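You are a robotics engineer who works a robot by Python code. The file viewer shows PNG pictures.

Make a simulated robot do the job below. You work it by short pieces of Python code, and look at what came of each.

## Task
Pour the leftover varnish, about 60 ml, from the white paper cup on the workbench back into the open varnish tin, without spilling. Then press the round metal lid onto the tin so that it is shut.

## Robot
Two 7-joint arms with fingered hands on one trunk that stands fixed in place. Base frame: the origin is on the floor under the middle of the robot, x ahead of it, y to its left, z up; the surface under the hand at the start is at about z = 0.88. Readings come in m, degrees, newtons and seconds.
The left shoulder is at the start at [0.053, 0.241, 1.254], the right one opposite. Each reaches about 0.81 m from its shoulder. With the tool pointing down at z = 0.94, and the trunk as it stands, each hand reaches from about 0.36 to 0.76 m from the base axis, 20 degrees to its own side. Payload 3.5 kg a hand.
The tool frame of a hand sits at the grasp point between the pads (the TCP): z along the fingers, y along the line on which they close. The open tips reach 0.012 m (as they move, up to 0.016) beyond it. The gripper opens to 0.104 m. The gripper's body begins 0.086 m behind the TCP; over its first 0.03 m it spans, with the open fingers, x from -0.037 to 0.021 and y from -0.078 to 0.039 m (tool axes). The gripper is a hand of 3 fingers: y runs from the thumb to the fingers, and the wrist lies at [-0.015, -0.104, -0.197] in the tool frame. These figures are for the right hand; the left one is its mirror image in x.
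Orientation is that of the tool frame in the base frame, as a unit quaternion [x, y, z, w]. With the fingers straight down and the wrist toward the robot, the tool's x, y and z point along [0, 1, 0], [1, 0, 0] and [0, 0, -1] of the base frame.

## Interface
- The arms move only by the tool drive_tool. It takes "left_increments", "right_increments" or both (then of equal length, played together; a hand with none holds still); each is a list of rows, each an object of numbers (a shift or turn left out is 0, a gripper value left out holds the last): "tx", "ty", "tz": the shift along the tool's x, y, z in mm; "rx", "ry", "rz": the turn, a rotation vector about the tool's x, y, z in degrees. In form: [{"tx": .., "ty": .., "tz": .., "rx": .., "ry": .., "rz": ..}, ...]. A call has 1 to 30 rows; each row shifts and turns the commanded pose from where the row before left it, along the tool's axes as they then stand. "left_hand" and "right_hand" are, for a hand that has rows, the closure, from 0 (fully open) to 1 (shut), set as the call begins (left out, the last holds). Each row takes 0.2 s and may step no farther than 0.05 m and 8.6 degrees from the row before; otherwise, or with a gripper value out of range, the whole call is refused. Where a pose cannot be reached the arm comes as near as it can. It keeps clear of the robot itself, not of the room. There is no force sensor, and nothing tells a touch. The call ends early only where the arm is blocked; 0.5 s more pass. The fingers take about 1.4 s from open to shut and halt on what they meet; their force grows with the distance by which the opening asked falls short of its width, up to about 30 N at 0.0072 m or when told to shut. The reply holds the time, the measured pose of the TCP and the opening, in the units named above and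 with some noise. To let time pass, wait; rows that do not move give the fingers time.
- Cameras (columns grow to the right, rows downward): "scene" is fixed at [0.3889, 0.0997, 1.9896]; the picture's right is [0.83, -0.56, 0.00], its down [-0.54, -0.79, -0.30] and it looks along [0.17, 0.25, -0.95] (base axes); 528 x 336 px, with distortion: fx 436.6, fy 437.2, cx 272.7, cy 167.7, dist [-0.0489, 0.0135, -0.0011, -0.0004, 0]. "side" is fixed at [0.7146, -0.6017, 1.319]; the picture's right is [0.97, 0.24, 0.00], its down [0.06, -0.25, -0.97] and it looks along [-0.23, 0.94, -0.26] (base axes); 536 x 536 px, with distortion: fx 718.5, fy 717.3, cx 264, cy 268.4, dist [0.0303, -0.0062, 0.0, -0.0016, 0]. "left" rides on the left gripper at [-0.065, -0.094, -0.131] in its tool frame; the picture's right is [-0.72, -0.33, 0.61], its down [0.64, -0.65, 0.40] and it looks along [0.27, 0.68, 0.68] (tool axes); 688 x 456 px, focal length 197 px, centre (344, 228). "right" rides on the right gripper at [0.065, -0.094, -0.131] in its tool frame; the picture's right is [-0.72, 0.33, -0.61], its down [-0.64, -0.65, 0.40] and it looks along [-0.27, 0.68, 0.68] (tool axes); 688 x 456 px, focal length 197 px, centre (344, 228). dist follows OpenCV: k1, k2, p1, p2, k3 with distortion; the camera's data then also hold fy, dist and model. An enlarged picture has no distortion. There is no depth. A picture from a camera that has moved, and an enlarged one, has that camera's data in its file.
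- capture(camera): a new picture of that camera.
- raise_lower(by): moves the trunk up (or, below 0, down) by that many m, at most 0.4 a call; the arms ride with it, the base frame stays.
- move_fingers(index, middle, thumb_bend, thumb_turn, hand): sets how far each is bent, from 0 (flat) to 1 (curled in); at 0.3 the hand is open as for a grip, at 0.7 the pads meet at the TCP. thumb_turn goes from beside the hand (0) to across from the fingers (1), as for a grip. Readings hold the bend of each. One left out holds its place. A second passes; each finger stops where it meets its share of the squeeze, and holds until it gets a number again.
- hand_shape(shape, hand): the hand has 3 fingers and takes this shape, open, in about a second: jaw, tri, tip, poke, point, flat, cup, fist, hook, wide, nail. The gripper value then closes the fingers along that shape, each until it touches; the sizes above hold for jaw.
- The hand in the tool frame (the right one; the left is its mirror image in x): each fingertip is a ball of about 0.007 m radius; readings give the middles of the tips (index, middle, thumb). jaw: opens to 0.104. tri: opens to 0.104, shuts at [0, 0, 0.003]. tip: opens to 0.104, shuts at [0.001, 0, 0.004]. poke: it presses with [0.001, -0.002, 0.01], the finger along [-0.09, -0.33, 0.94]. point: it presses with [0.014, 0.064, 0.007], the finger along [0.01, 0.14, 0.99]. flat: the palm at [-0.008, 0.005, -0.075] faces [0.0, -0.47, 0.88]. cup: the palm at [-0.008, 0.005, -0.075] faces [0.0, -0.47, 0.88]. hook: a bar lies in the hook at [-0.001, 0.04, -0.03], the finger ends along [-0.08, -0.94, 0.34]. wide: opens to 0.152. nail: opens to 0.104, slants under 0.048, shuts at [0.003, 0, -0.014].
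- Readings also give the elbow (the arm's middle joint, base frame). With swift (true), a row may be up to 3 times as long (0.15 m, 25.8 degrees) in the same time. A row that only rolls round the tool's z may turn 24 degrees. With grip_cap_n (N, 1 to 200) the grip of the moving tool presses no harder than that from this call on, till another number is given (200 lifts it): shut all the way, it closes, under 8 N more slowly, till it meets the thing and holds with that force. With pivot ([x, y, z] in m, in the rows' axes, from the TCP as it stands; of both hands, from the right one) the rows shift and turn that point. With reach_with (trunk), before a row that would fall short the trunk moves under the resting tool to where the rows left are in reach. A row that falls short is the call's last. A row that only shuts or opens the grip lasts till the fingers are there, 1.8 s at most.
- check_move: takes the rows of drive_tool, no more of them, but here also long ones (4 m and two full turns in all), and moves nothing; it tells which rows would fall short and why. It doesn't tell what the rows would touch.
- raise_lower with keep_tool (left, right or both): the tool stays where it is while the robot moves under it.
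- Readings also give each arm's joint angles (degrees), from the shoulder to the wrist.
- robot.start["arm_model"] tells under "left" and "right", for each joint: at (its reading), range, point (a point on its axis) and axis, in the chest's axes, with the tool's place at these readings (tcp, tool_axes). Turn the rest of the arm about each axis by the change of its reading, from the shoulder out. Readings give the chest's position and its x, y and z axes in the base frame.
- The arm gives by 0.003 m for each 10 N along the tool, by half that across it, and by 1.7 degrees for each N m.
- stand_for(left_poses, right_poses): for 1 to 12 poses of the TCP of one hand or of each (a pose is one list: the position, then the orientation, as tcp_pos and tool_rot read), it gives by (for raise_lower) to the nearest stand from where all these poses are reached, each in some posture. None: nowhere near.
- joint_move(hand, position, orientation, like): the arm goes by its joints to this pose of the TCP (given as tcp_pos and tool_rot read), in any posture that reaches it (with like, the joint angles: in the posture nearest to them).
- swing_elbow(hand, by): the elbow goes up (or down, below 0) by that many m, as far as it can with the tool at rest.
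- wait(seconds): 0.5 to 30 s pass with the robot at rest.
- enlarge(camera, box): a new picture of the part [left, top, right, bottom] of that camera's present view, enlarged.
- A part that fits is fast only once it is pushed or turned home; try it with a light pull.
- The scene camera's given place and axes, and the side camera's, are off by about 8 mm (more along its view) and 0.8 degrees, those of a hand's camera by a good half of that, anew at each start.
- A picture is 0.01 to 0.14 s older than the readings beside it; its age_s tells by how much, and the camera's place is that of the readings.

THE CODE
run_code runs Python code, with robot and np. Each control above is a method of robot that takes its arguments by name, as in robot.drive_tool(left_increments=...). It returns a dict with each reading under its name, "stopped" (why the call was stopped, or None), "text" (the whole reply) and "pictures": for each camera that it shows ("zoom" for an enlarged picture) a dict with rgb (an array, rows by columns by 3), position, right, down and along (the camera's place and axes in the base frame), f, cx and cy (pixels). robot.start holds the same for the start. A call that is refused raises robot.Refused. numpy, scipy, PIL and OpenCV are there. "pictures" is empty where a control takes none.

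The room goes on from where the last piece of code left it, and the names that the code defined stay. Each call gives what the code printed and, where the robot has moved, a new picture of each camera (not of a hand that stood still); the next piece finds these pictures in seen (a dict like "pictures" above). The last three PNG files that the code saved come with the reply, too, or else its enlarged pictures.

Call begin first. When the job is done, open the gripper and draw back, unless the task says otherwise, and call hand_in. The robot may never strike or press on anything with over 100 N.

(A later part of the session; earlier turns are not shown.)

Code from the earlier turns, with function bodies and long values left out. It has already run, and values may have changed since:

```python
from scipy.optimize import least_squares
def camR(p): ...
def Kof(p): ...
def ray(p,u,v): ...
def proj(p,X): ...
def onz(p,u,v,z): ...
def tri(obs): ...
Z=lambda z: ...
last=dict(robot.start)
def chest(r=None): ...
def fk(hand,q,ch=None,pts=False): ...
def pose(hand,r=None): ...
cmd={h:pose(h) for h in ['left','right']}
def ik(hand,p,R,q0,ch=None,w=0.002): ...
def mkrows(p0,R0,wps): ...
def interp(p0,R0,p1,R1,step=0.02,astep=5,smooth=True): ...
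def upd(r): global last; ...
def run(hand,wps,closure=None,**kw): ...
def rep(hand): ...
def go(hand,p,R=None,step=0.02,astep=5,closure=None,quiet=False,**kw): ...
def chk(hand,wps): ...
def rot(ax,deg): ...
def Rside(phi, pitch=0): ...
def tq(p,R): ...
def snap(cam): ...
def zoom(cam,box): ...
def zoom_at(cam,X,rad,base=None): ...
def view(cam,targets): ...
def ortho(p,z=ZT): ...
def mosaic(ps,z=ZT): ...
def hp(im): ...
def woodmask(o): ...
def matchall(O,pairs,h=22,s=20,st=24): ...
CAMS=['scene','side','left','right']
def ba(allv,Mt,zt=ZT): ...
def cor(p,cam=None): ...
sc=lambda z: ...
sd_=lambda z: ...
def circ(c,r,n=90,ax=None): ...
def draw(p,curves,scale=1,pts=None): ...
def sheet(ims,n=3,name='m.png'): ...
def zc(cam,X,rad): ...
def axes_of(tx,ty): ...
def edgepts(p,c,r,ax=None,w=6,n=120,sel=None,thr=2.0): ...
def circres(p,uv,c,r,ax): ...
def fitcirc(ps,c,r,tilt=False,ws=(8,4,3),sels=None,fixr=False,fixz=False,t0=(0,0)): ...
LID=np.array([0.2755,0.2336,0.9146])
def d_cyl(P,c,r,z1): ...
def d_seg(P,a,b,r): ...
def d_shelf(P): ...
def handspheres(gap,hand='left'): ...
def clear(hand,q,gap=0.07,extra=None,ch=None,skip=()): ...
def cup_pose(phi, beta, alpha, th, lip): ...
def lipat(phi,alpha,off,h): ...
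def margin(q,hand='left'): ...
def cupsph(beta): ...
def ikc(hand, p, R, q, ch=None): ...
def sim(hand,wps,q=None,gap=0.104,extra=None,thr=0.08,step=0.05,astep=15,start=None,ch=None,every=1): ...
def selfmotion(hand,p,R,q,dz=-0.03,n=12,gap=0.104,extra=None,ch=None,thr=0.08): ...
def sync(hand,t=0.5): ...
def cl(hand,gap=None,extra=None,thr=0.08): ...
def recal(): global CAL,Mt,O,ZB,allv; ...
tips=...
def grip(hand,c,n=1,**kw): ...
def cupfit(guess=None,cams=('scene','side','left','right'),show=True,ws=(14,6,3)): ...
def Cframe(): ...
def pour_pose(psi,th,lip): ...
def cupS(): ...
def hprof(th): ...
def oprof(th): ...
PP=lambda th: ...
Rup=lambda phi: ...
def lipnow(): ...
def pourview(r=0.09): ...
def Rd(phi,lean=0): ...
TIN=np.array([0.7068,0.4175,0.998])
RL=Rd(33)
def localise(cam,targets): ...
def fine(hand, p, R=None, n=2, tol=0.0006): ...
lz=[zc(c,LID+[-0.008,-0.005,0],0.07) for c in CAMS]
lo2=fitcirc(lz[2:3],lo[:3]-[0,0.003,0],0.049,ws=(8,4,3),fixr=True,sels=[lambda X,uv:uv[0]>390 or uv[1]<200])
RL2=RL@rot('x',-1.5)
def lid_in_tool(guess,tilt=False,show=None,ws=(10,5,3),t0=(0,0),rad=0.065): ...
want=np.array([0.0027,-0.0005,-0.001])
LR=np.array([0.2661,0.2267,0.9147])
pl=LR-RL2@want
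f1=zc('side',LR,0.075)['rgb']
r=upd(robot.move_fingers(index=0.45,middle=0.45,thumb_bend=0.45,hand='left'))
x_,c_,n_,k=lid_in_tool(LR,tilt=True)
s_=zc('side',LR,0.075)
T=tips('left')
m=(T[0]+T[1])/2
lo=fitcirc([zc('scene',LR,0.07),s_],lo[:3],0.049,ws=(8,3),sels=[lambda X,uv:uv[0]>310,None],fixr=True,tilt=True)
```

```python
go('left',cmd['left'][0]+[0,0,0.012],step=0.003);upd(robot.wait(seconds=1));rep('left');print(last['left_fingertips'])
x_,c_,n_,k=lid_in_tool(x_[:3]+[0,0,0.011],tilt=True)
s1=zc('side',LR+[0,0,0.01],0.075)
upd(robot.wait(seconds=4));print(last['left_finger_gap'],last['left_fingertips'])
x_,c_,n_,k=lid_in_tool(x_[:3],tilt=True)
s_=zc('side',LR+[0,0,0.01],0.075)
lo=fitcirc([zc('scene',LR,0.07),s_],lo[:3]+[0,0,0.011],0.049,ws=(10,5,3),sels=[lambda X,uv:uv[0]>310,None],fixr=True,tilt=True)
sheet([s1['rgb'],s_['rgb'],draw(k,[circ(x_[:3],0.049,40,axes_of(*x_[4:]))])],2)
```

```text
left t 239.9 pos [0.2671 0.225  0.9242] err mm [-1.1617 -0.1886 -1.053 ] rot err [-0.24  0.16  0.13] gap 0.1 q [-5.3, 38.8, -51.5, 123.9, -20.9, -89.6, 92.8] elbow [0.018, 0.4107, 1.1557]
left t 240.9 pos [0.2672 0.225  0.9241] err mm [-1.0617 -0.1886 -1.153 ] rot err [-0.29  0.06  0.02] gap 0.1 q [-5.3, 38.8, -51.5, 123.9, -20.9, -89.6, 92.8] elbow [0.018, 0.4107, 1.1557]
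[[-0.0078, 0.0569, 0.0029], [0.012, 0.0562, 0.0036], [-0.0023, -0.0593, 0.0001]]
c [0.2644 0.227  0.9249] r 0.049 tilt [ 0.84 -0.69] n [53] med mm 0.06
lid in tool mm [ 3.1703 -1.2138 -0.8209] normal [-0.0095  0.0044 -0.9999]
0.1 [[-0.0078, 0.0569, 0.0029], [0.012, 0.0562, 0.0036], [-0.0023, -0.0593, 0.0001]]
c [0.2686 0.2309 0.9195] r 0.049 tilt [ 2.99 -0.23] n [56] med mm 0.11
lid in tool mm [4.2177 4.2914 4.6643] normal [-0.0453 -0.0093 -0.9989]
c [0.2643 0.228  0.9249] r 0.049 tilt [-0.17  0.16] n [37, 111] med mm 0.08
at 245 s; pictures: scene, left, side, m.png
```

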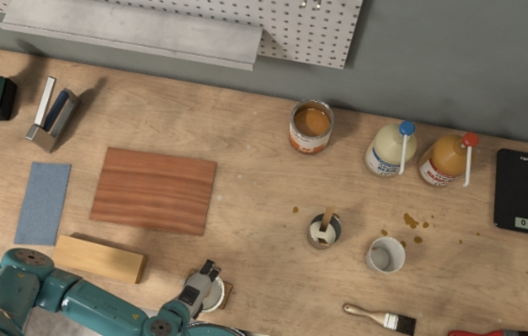

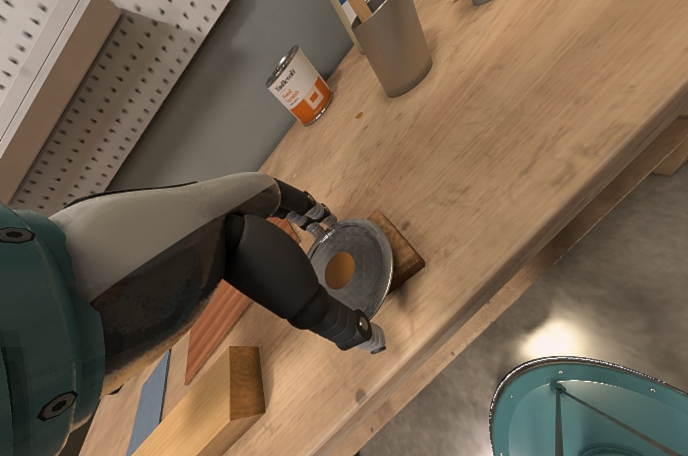

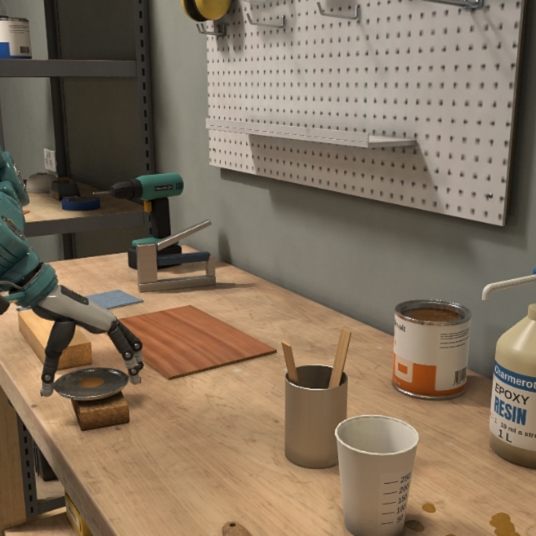

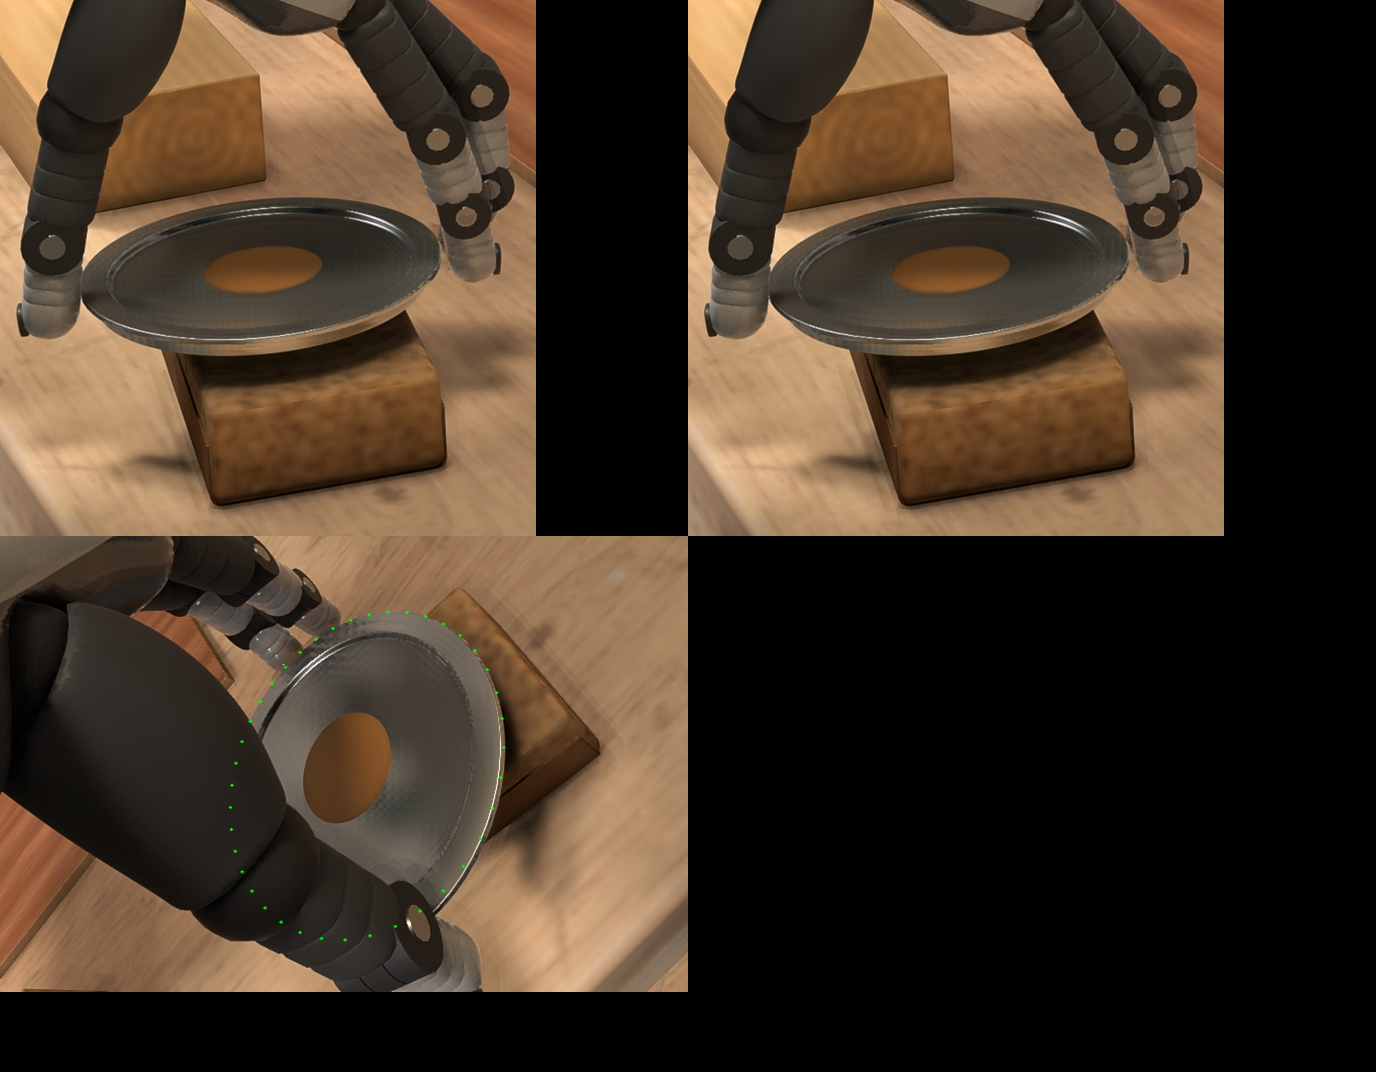

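```python
lidT=np.array([0.003,-0.0012,-0.0008])
Rlev=lambda phi:rot('z',phi-33)@RL2
p0=cmd['left'][0]
W=[(p0+[0.005,0.005,0.03],RL2),(np.array([0.37,0.29,0.99]),Rlev(28)),(np.array([0.50,0.36,1.04]),Rlev(23))]
r=chk('left',W)
if 'every row' in r['text']:
    for w in W: go('left',*w,step=0.015,astep=3)
    print(last['left_fingertips'])
    r=upd(robot.raise_lower(by=-0.15,keep_tool='left'));print(r['stopped'],last['chest position'],last['chest axes'],last['trunk travel left (down, up)'])
    upd(robot.wait(seconds=0.5));rep('left');sync('left');cmd['right']=pose('right');rep('right')
    print(last['left_fingertips'])
    for z in (0.05,0.01):
        q,e,a=ikc('left',TIN+[0,0,z],Rlev(23),np.array(last['left_joint angles']));print(q.round(0),e,a,fk('left',q,pts=True)[2][3])
    chk('left',[(TIN+[-0.1,-0.03,0.045],Rlev(23)),(TIN+[0,0,0.04],Rlev(23)),(TIN+[0,0,0.005],Rlev(23))])
```

```text
every row is in reach
left fingertips at the last pose, as now bent (base frame): [[0.554, 0.378, 1.038], [0.546, 0.395, 1.037], [0.446, 0.337, 1.037]]
left t 246.1 pos [0.2723 0.2311 0.9538] err mm [-0.9617  0.9114 -1.453 ] rot err [-0.29  0.06  0.02] gap 0.1 q [-4.2, 40.8, -49.9, 129.7, -18.1, -93.9, 90.6] elbow [0.0249, 0.4223, 1.1633]
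left t 248.8 pos [0.371  0.2917 0.9881] err mm [ 1.   1.7 -1.9] rot err [-0.24  0.1   0.25] gap 0.0999 q [7.4, 48.5, -39.4, 123.2, 2.4, -84.0, 79.4] elbow [0.0726, 0.454, 1.1954]
left t 252.3 pos [0.4994 0.3601 1.0388] err mm [-0.6  0.1 -1.2] rot err [-0.01  0.18  0.  ] gap 0.0999 q [27.6, 48.9, -35.3, 101.1, 22.3, -72.9, 58.0] elbow [0.1426, 0.4589, 1.2242]
[[-0.0078, 0.0569, 0.0029], [0.012, 0.0562, 0.0036], [-0.0023, -0.0593, 0.0001]]
None [0.0332, 0.0011, 1.2552] [[0.9958, 0.0, -0.0913], [0.0, 1.0, 0.0], [0.0913, 0.0, 0.9958]] [-0.35, 0.404]
left t 255.8 pos [0.4991 0.3606 1.0391] err mm [-0.9  0.6 -0.9] rot err [-0.01  0.18  0.  ] gap 0.0998 q [42.3, 55.6, -26.8, 117.0, 37.0, -95.0, 55.4] elbow [0.1841, 0.4824, 1.1288]
right t 256.3 pos [ 0.4005 -0.3004  1.199 ] err mm [0. 0. 0.] rot err [0. 0. 0.] gap 0.1036 q [50.8, 85.9, -16.5, 129.0, -84.3, 68.2, -165.5] elbow [0.0916, -0.5394, 1.2509]
[[-0.0078, 0.0569, 0.0029], [0.012, 0.0562, 0.0036], [-0.0023, -0.0593, 0.0001]]
[ 78.  26. -33.  38.  26. -68.  21.] 2.5111674859779002e-05 0.0019774840921666067 [0.3258 0.3572 1.1963]
[ 75.  25. -34.  36.  27. -63.  22.] 2.4100041503773908e-05 0.0021207794619161804 [0.3231 0.3547 1.1807]
every row is in reach
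left fingertips at the last pose, as now bent (base frame): [[0.761, 0.435, 1.002], [0.753, 0.452, 1.001], [0.653, 0.394, 1.001]]
at 256 s; pictures: scene, right, left, side
```

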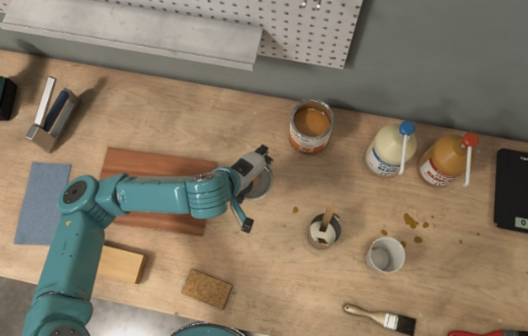

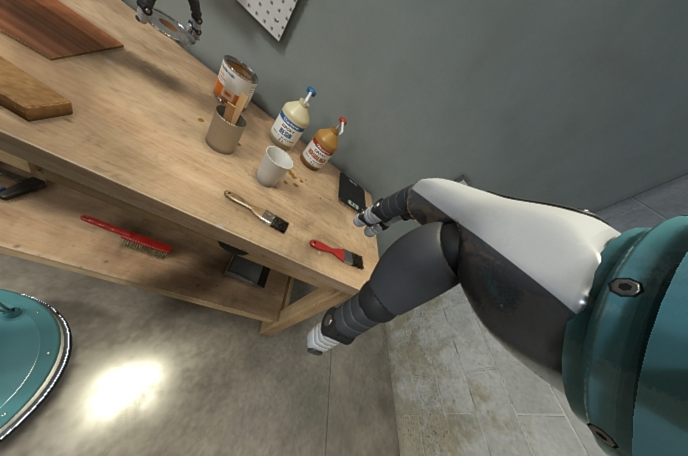

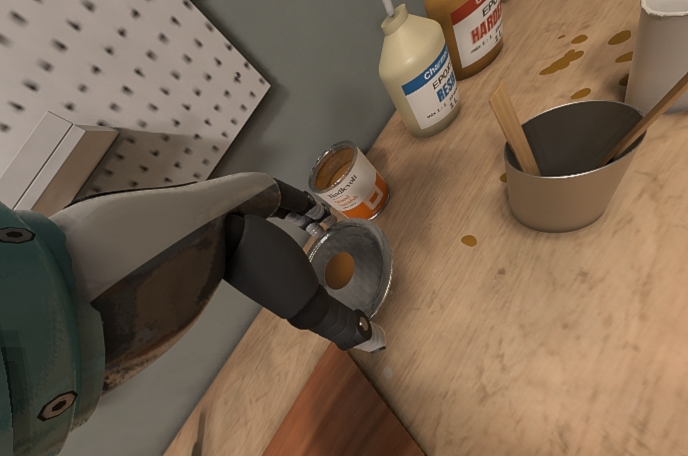

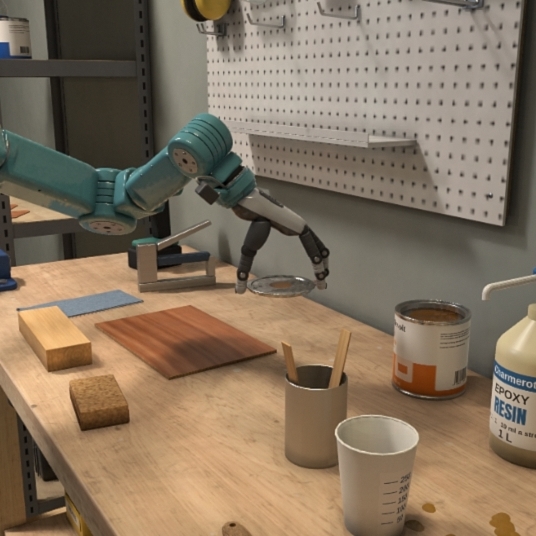

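```python
go('left',[0.575,0.40,1.05],Rlev(23),step=0.015);upd(robot.wait(seconds=0.7));cl('left')
dx=localise('left',[([0.62,0.3,0.88],0.1),([0.55,0.33,0.88],0.1),([0.72,0.3,0.88],0.1)])
tz=[zc('scene',TIN,0.055),zc('side',TIN,0.06),zc('left',TIN,0.055),zc('right',TIN,0.06)]
ti=fitcirc(tz[:1],[0.7068,0.4175,0.996],0.0462,ws=(6,3),fixz=True)
ti=fitcirc(tz[:3],ti[:3],ti[3],ws=(5,3))
sheet([draw(p,[circ(ti[:3],ti[3],60),circ([ti[0],ti[1],0.998],0.054,60)],1.3) for p in tz],2)
```

```text
left t 258.3 pos [0.574  0.4022 1.0498] err mm [-1.   2.2 -0.2] rot err [ 0.02 -0.4   0.1 ] gap 0.0998 q [53.2, 49.1, -29.4, 95.0, 35.6, -88.0, 42.5] elbow [0.2239, 0.4586, 1.1313]
{'tin': 0.048}
n 469 true-minus-read TCP mm [0.7147 0.1104 1.2854] deg [-0.0779 -0.093  -0.0134] sd [0.2514 0.2182 0.107 ] med 0.5293196469794981
c [0.7074 0.4207 0.996 ] r 0.0463 tilt [0. 0.] n [120] med mm 0.06
c [0.7075 0.4208 0.9957] r 0.0464 tilt [0. 0.] n [120, 90, 59] med mm 0.12
at 259 s; pictures: scene, left, side, m.png
```

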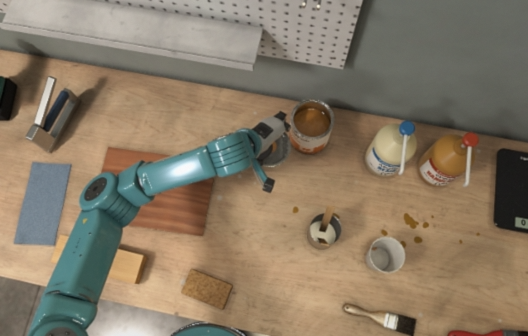

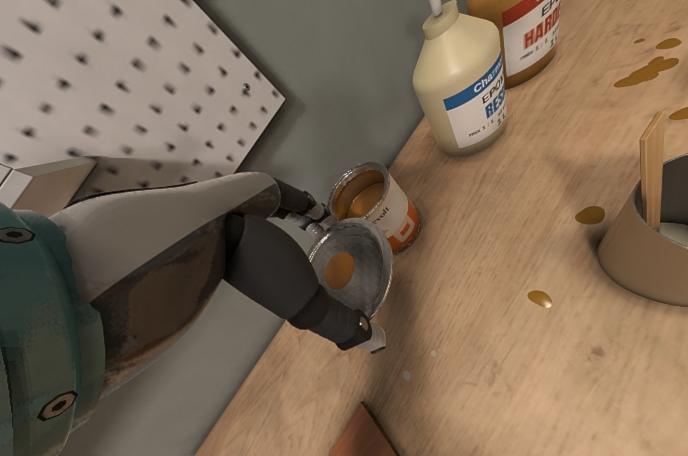

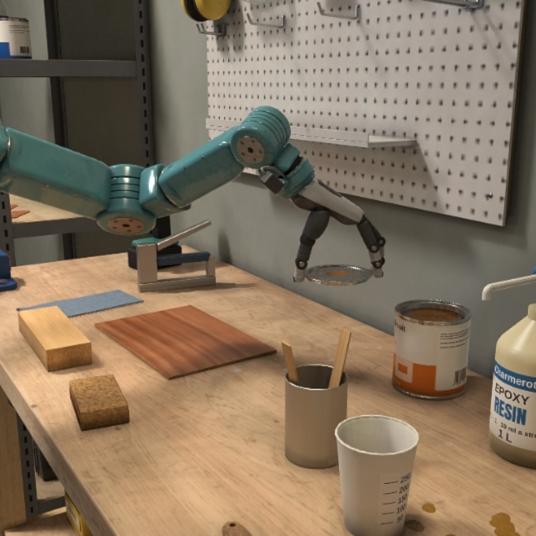

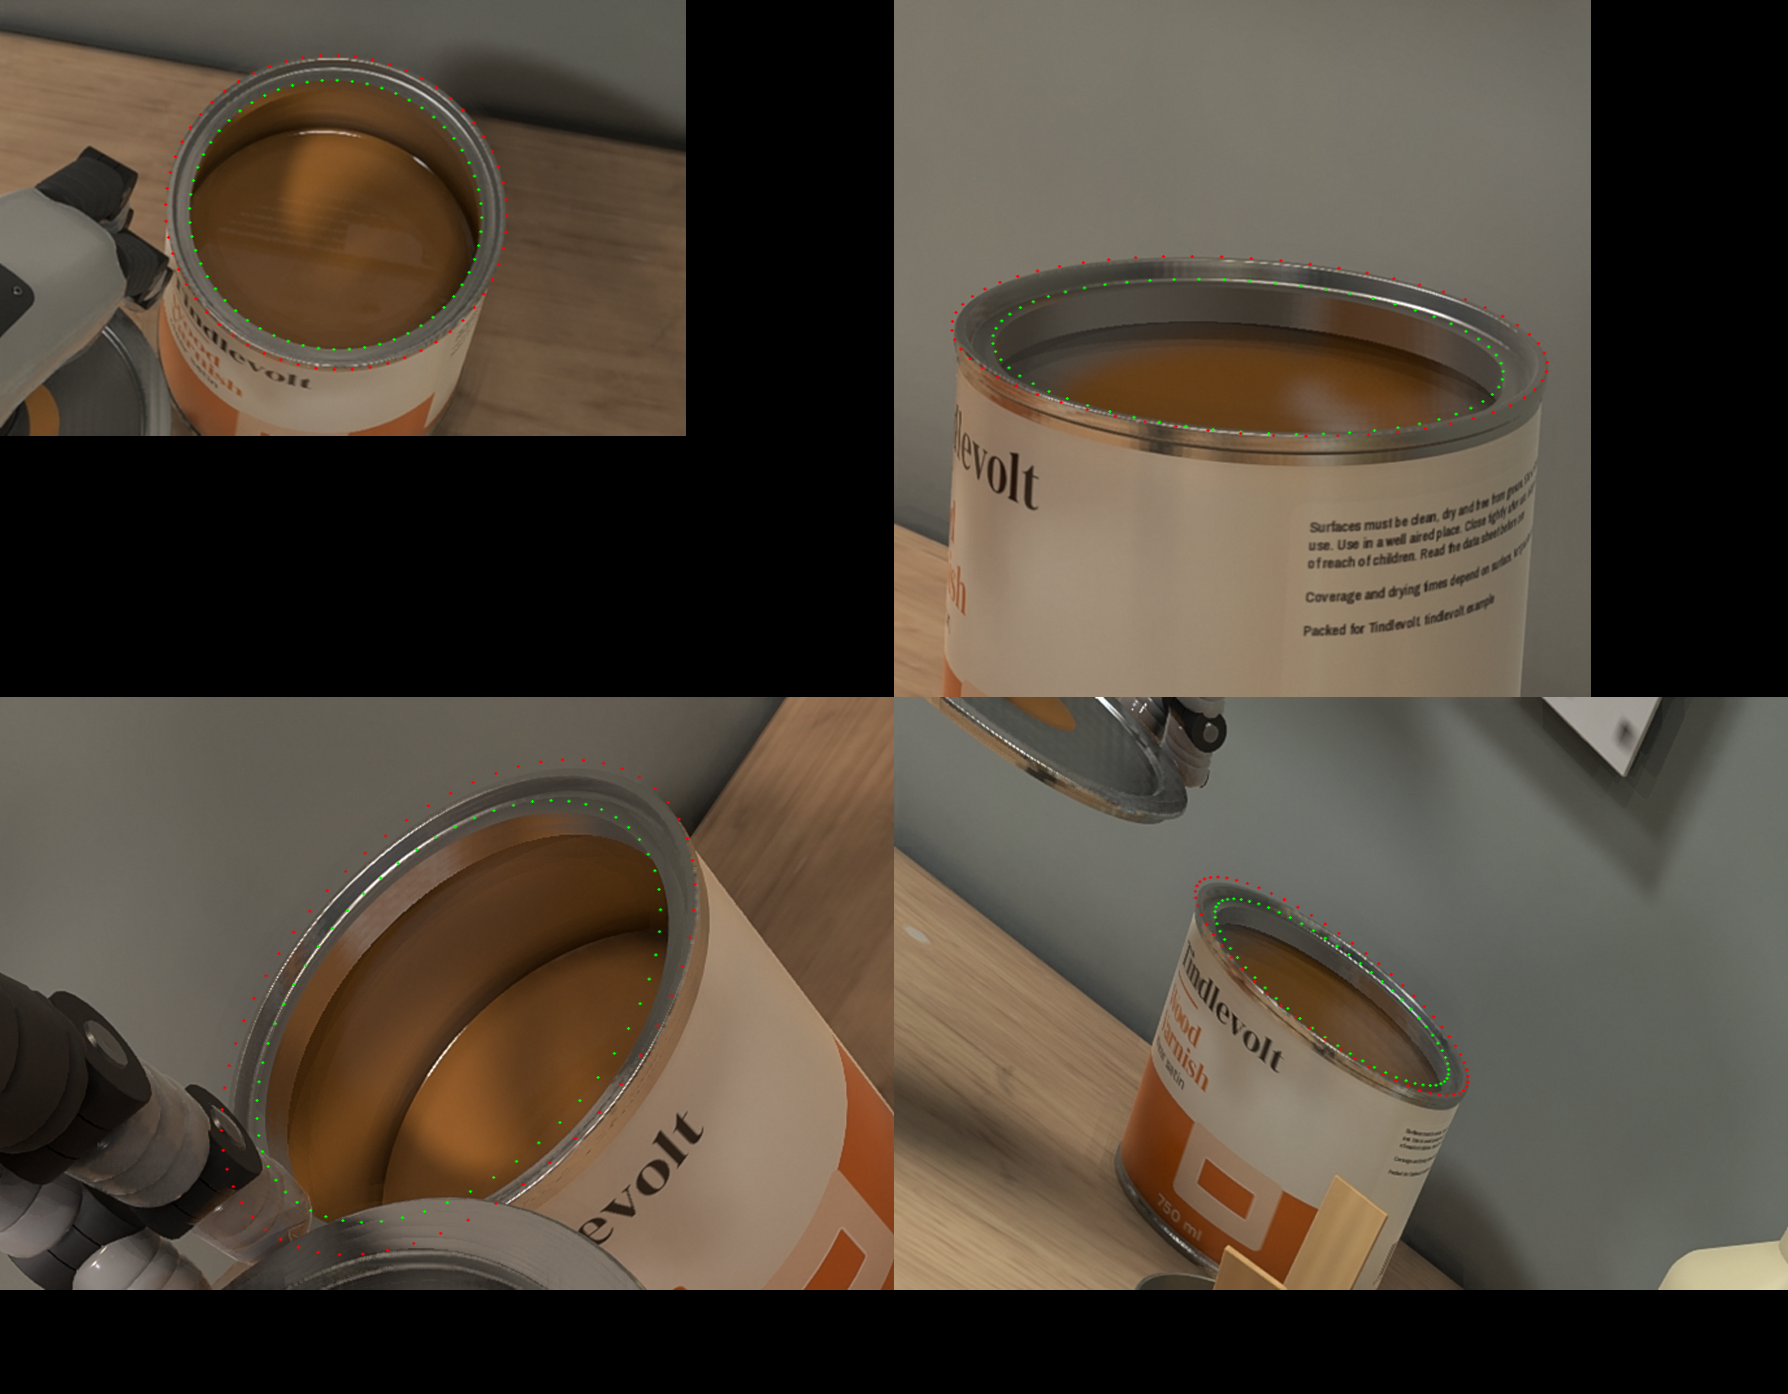

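```python
TIN=np.array([0.7075,0.4208,0.9975])
RT=Rlev(23)
pt=lambda h:TIN+[0,0,h]-RT@lidT
W=[(pt(0.045),RT),(pt(0.025),RT)]
sim('left',W,thr=0.06)
r=chk('left',W)
if 'every row' in r['text']:
    for w in W: go('left',*w,step=0.012)
    upd(robot.wait(seconds=0.7));rep('left');cl('left')
def lidfit(h=None,tilt=True,ws=(10,5,3),guess=None):
    p,R=pose('left');g=p+R@lidT if guess is None else guess
    ps=[zc('scene',g-[0,0,0.008],0.06),zc('side',g-[0,0,0.008],0.075),zc('left',g-[0,0,0.008],0.07),zc('right',g-[0,0,0.008],0.07)]
    s0=lambda X,uv:(R.T@(X-p))[0]<-0.012
    x=fitcirc(ps[:2],g,0.049,ws=ws,fixr=True,tilt=tilt,sels=[s0,None])
    print('lid - tin mm',(x[:3]-TIN)*1000,' lid - expected',(x[:3]-g)*1000)
    sheet([draw(k,[circ(x[:3],0.049,60,axes_of(*x[4:])),circ(TIN,0.054,60)]) for k in ps],2)
    return x,ps
x_,ps=lidfit()
```

```text
[0.62  0.406 1.047] [ 61.  43. -34.  80.  34. -83.  38.] e 0.0 elb [0.26 0.44 1.15] {'tin': 0.04}
[0.665 0.412 1.044] [ 69.  37. -38.  62.  33. -76.  32.] e 0.0 elb [0.29 0.41 1.16] {'tin': 0.037, 'shelf': 0.06, 'wall': 0.037}
[0.71  0.419 1.042] [ 80.  26. -40.  35.  32. -65.  23.] e 0.0 elb [0.33 0.36 1.2 ] {'tin': 0.031, 'shelf': 0.056, 'wall': 0.001}
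[0.71  0.419 1.022] [ 79.  26. -40.  34.  32. -62.  23.] e 0.0 elb [0.33 0.36 1.2 ] {'tin': 0.012, 'shelf': 0.056, 'wall': 0.001}
every row is in reach
left fingertips at the last pose, as now bent (base frame): [[0.764, 0.436, 1.021], [0.756, 0.454, 1.02], [0.656, 0.395, 1.019]]
left t 262.8 pos [0.7087 0.4197 1.0423] err mm [-1.0957  1.1846  0.5683] rot err [-0.07 -0.33  0.09] gap 0.0998 q [78.7, 26.2, -35.7, 36.3, 29.0, -65.8, 21.9] elbow [0.3251, 0.3595, 1.1989]
left t 263.9 pos [0.71   0.4193 1.0205] err mm [ 0.2043  0.7846 -1.2317] rot err [ 0.09 -0.3   0.1 ] gap 0.0998 q [77.4, 25.4, -35.7, 34.2, 28.5, -62.9, 22.0] elbow [0.3265, 0.3537, 1.1939]
left t 264.6 pos [0.7102 0.4191 1.0208] err mm [ 0.4043  0.5846 -0.9317] rot err [ 0.09 -0.3   0.1 ] gap 0.0998 q [77.4, 25.4, -35.7, 34.2, 28.5, -62.9, 21.9] elbow [0.3265, 0.3537, 1.1939]
{'tin': 0.011, 'shelf': 0.055, 'wall': 0.0}
c [0.7076 0.422  1.0212] r 0.049 tilt [-1.15 -0.46] n [43, 89] med mm 0.22
lid - tin mm [ 0.0736  1.1573 23.6676]  lid - expected [-0.3228  0.5777 -0.392 ]
at 265 s; pictures: scene, left, side, m.png
```

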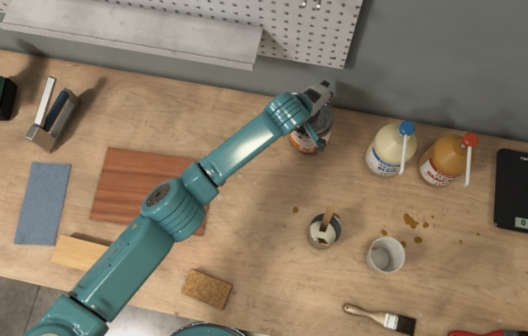

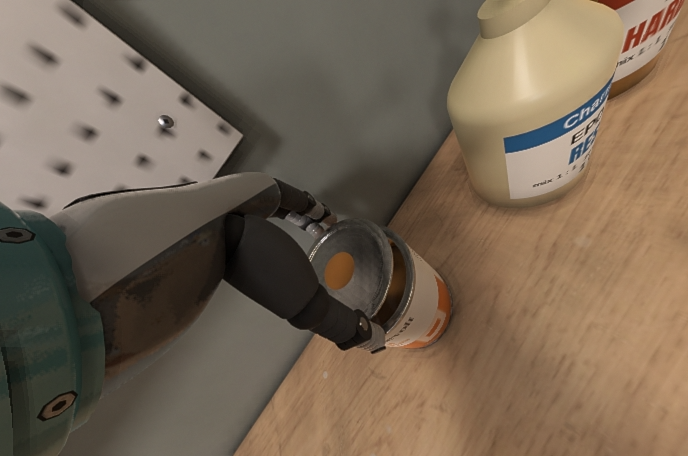

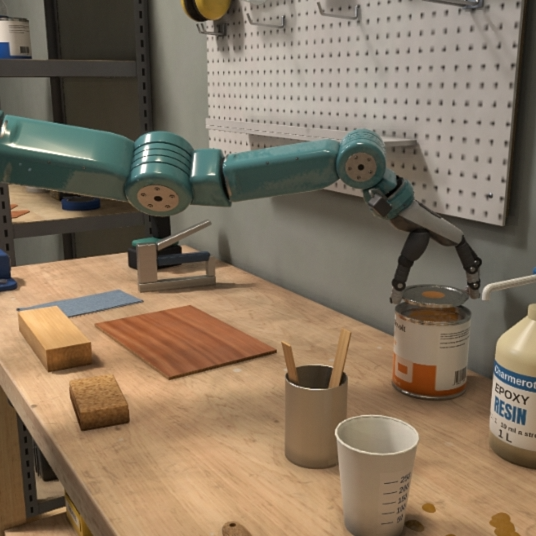

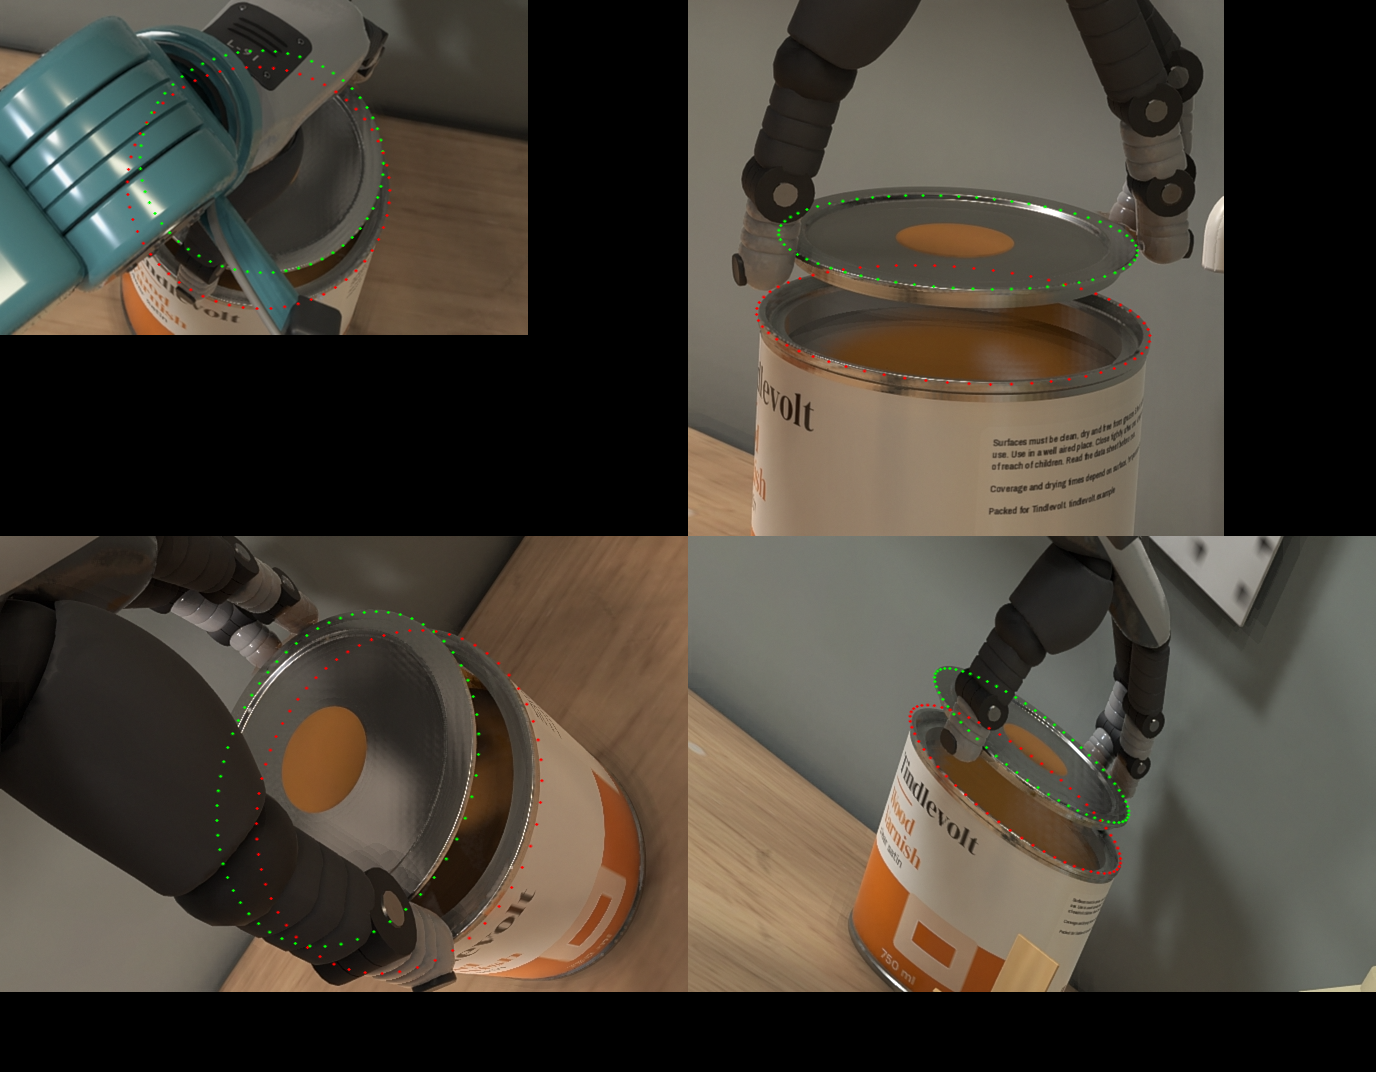

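```python
def dotfit(ps,g):
    # dot in side view + outer edge in scene view, level lid
    p,R=pose('left');x=np.array(g,float)
    for w in (8,4,3):
        e1=edgepts(ps[1],x-[0,0,0.0014],0.0161,w=w);e0=edgepts(ps[0],x,0.049,w=min(w,4),sel=lambda X,uv:(R.T@(X-p))[0]<-0.02)
        s=least_squares(lambda y:np.r_[circres(ps[1],e1,y-[0,0,0.0014],0.0161,None),circres(ps[0],e0,y,0.049,None)],x,loss='cauchy',f_scale=0.3,x_scale=0.001);x=s.x
    print('lid by side dot + scene edge: rel tin mm',(x-TIN)*1000,'med',np.median(abs(s.fun)).round(2));return x
def leftrel(k,zl):
    p,R=pose('left')
    d=fitcirc([k],p+R@lidT-[0,0,0.0014],0.0161,ws=(10,4,3),fixr=True)
    dz=zl-TIN[2];zt=d[2]+0.0014-dz
    # tin: bright inner edge of ledge on the side facing the camera's right; outer silhouette
    return d,zt
xl=dotfit(ps,x_[:3])
d,zt=leftrel(ps[2],xl[2])
p,R=pose('left');print('dot in tool',R.T@(d[:3]-p)*1000)
k=zc('left',TIN-RT[:,0]*0.03,0.06)
sheet([draw(ps[1],[circ(xl,0.049,60),circ(xl-[0,0,0.0014],0.0161,30),circ(TIN,0.054,60)],1.3),draw(k,[circ([d[0],d[1],d[2]+0.0014],0.049,60),circ([d[0],d[1],zt],0.054,60),circ([d[0],d[1],zt-0.002],0.0463,60)],1.3)],2)
```

```text
lid by side dot + scene edge: rel tin mm [-0.3191  0.9616 25.1751] med 0.1
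c [0.7075 0.4225 1.023 ] r 0.0161 tilt [0. 0.] n [120] med mm 0.06
dot in tool [ 4.1425 -1.0563 -2.1971]
at 265 s; pictures: m.png
```

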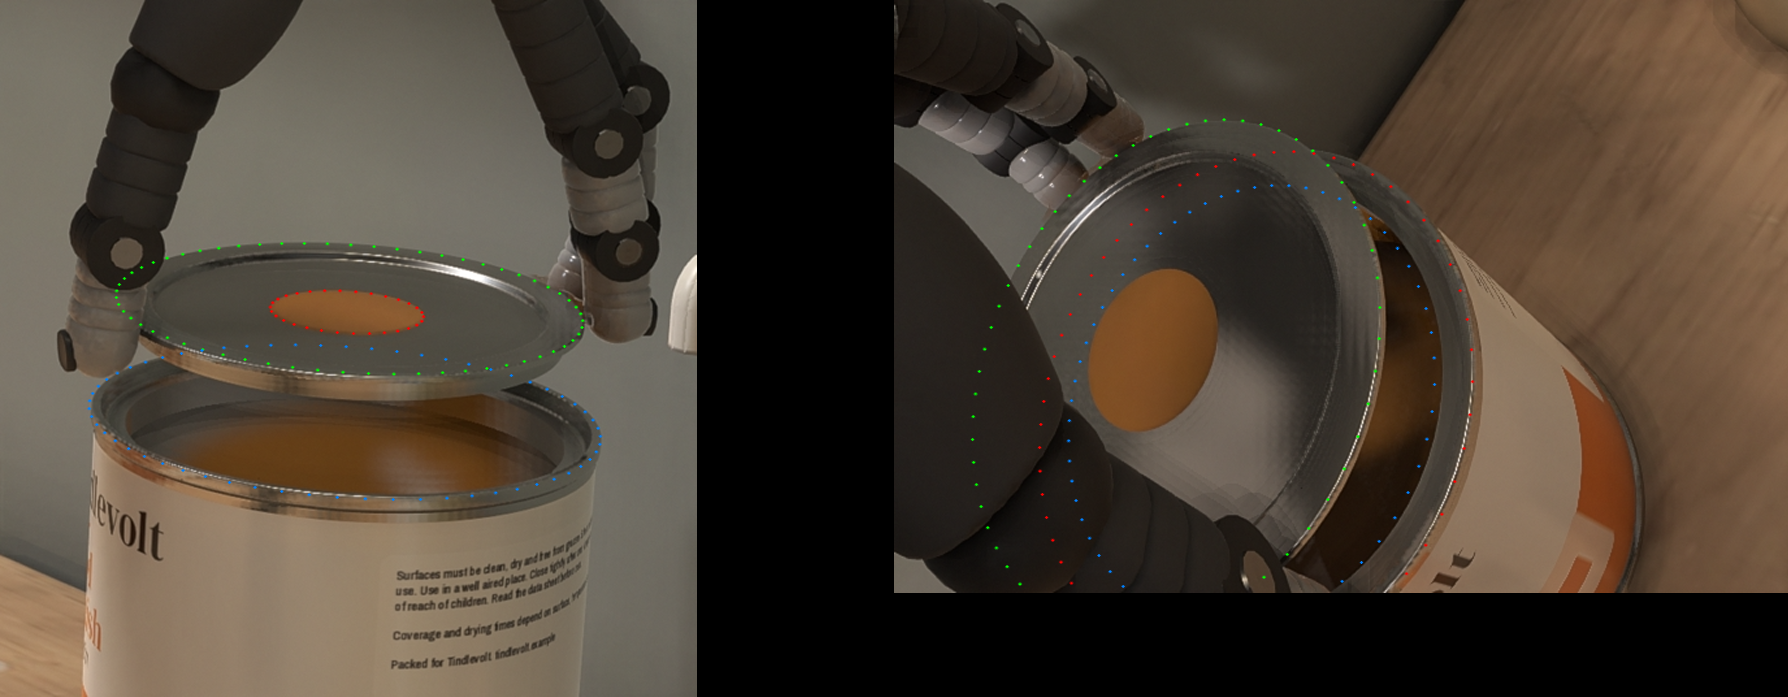

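```python
go('left',cmd['left'][0]+[0.0003,-0.0011,-0.0125],step=0.003);upd(robot.wait(seconds=0.7));rep('left')
def lidcheck(g):
    ps=[zc('scene',g-[0,0,0.005],0.06),zc('side',g-[0,0,0.005],0.07),zc('left',g-[0,0,0.005]-pose('left')[1][:,0]*0.025,0.06),zc('right',g,0.06)]
    xl=dotfit(ps,g);d,zt=leftrel(ps[2],xl[2])
    sheet([draw(ps[0],[circ(xl,0.049,60),circ(TIN,0.054,60)]),draw(ps[1],[circ(xl,0.049,60),circ(TIN,0.054,60)]),draw(ps[2],[circ([d[0],d[1],d[2]+0.0014],0.049,60),circ([d[0],d[1],zt],0.054,60),circ([d[0],d[1],zt-0.002],0.0463,60)]),ps[3]['rgb']],2)
    return xl,ps
xl,ps=lidcheck(xl+[0.0003,-0.0011,-0.0125])
```

```text
left t 266.3 pos [0.7097 0.4201 1.0097] err mm [-0.3957  2.6846  0.4683] rot err [ 0.09 -0.3   0.1 ] gap 0.0998 q [76.1, 25.4, -35.5, 34.3, 28.4, -61.7, 22.2] elbow [0.3227, 0.3544, 1.186]
left t 267.0 pos [0.7096 0.4199 1.0093] err mm [-0.4957  2.4846  0.0683] rot err [ 0.09 -0.3   0.1 ] gap 0.0998 q [76.1, 25.4, -35.5, 34.3, 28.4, -61.7, 22.3] elbow [0.3227, 0.3544, 1.186]
lid by side dot + scene edge: rel tin mm [-1.5295  1.2732 12.7057] med 0.08
c [0.7056 0.4209 1.0109] r 0.0161 tilt [0. 0.] n [120] med mm 0.05
at 267 s; pictures: scene, left, side, m.png
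```

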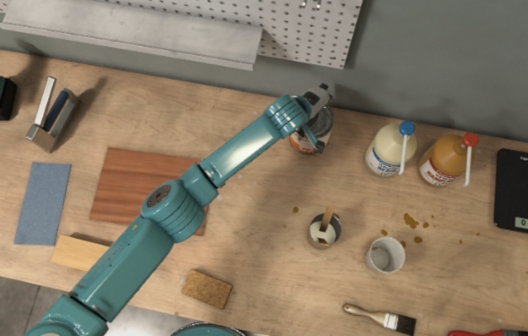

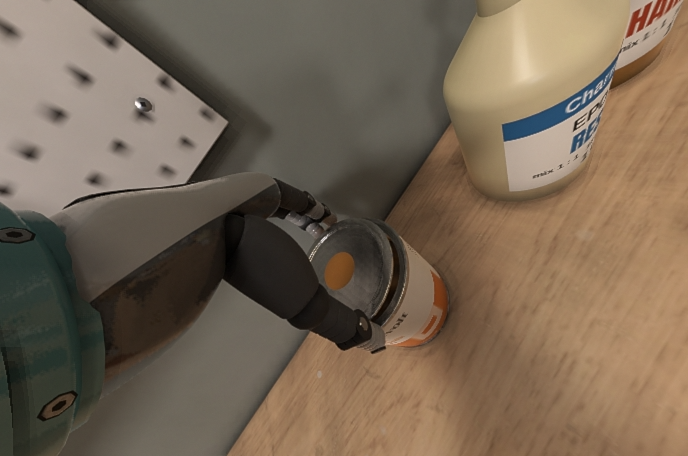

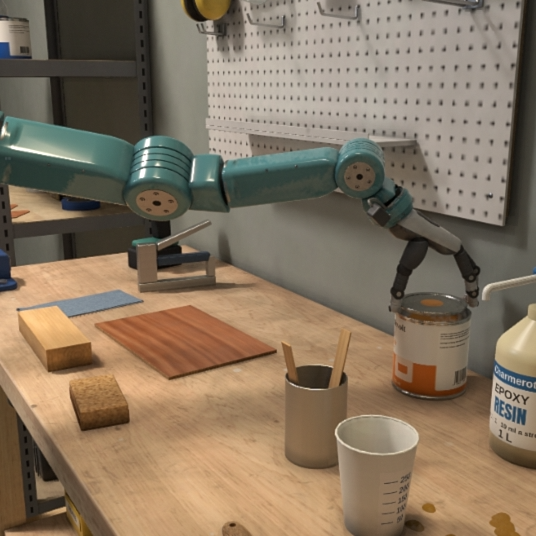

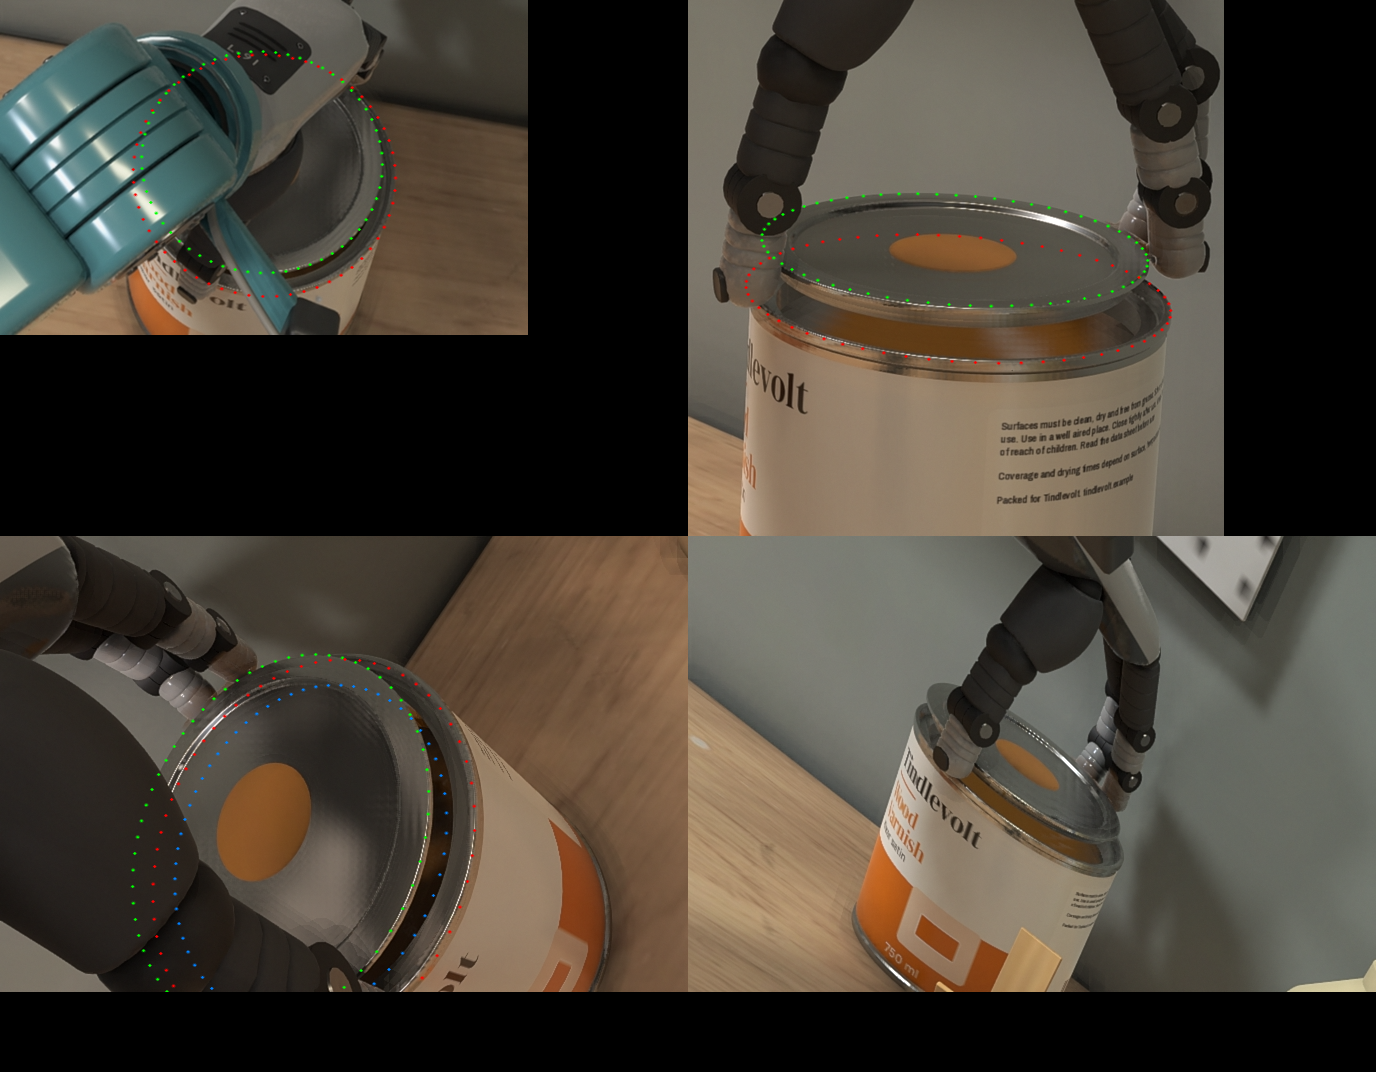

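```python
run('left',[(cmd['left'][0]+np.array([0.0015,-0.0016,-0.001]),cmd['left'][1])]);upd(robot.wait(seconds=0.7));rep('left')
xl,ps=lidcheck(xl+[0.001,-0.001,-0.001])
```

```text
left t 268.2 pos [0.7105 0.4185 1.0081] err mm [-1.0957  2.6846 -0.1317] rot err [-0.07 -0.33  0.09] gap 0.0998 q [76.2, 25.0, -35.6, 33.7, 28.2, -61.4, 22.3] elbow [0.3258, 0.3514, 1.1839]
lid by side dot + scene edge: rel tin mm [-0.4062 -0.6553 11.6928] med 0.1
c [0.708  0.4195 1.0091] r 0.0161 tilt [0. 0.] n [120] med mm 0.06
at 268 s; pictures: scene, side, m.png
```

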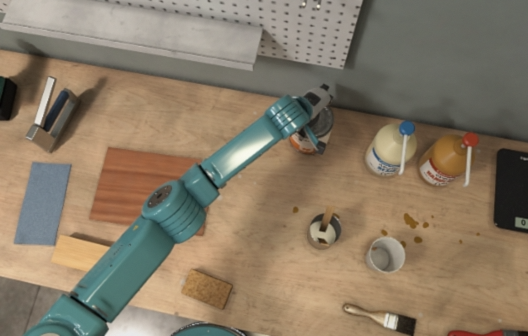

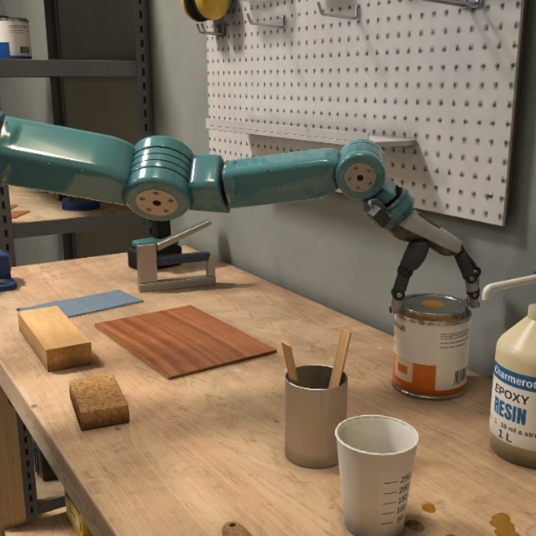

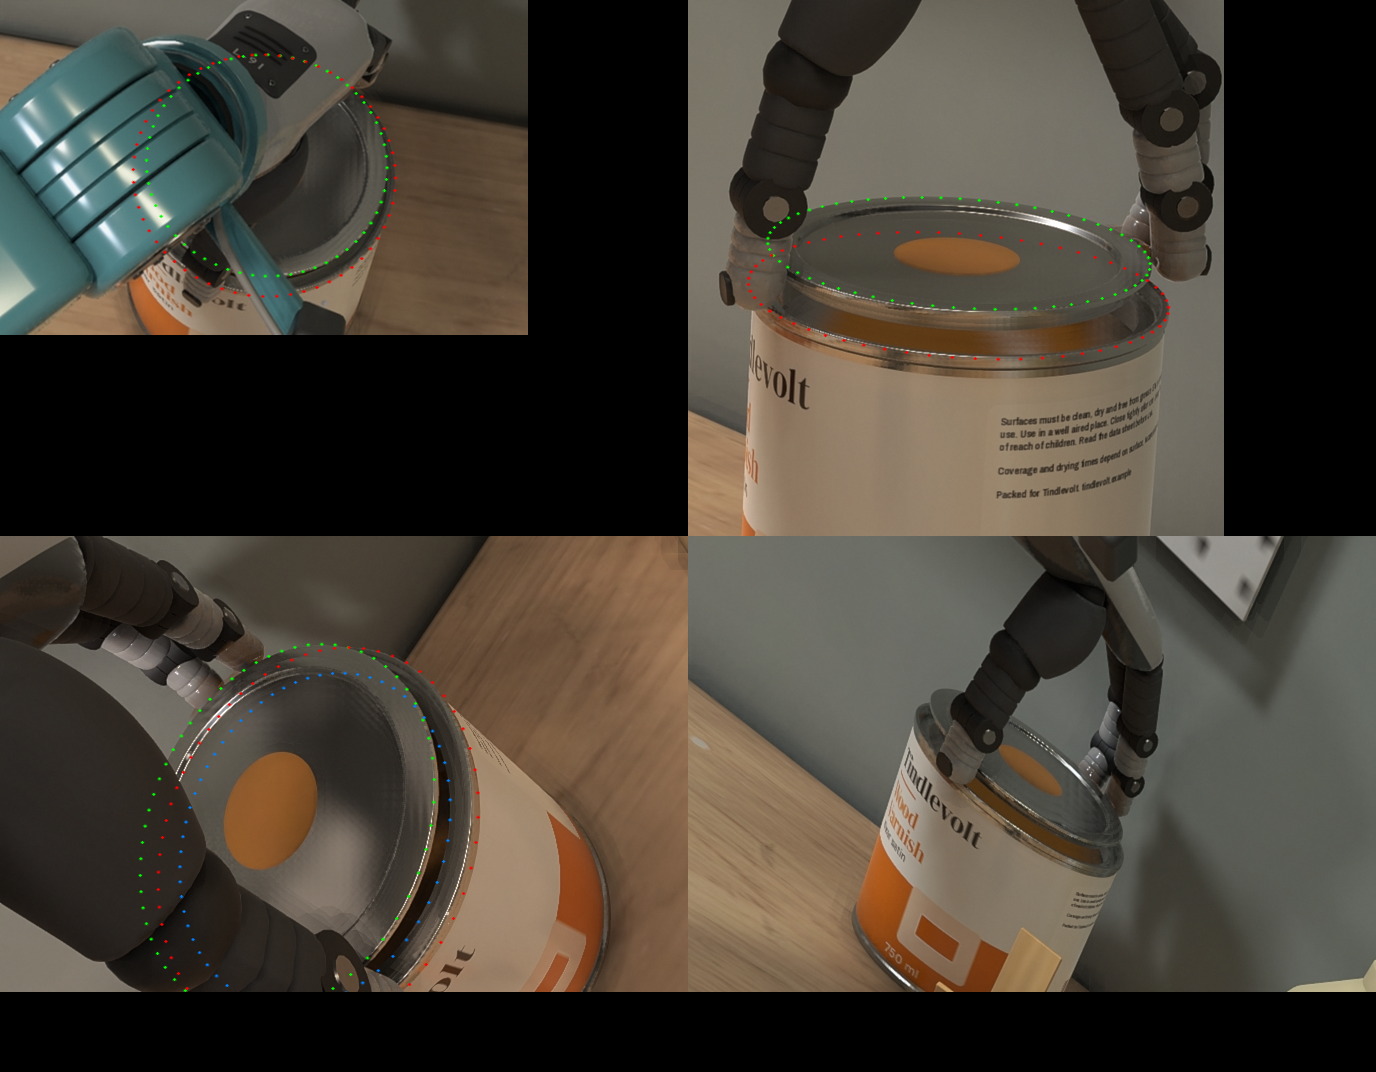

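```python
run('left',[(cmd['left'][0]+np.array([0.0004,0.0003,-0.001]),cmd['left'][1]),(cmd['left'][0]+np.array([0.0005,0.0004,-0.0022]),cmd['left'][1])]);upd(robot.wait(seconds=0.7));rep('left');print(last['left_fingertips'])
xl,ps=lidcheck(xl+[0.0003,0.0003,-0.0015])
```

```text
left t 269.6 pos [0.7107 0.4193 1.0074] err mm [-1.3957  3.0846  1.3683] rot err [ 0.09 -0.3   0.1 ] gap 0.0998 q [76.2, 24.9, -35.6, 33.2, 28.2, -61.0, 22.1] elbow [0.3258, 0.3539, 1.1852]
[[-0.0078, 0.0569, 0.0029], [0.012, 0.0562, 0.0036], [-0.0023, -0.0593, 0.0001]]
lid by side dot + scene edge: rel tin mm [-0.3558  0.3296  9.8022] med 0.09
c [0.707  0.4207 1.0061] r 0.0161 tilt [0. 0.] n [120] med mm 0.06
at 270 s; pictures: scene, side, m.png
```

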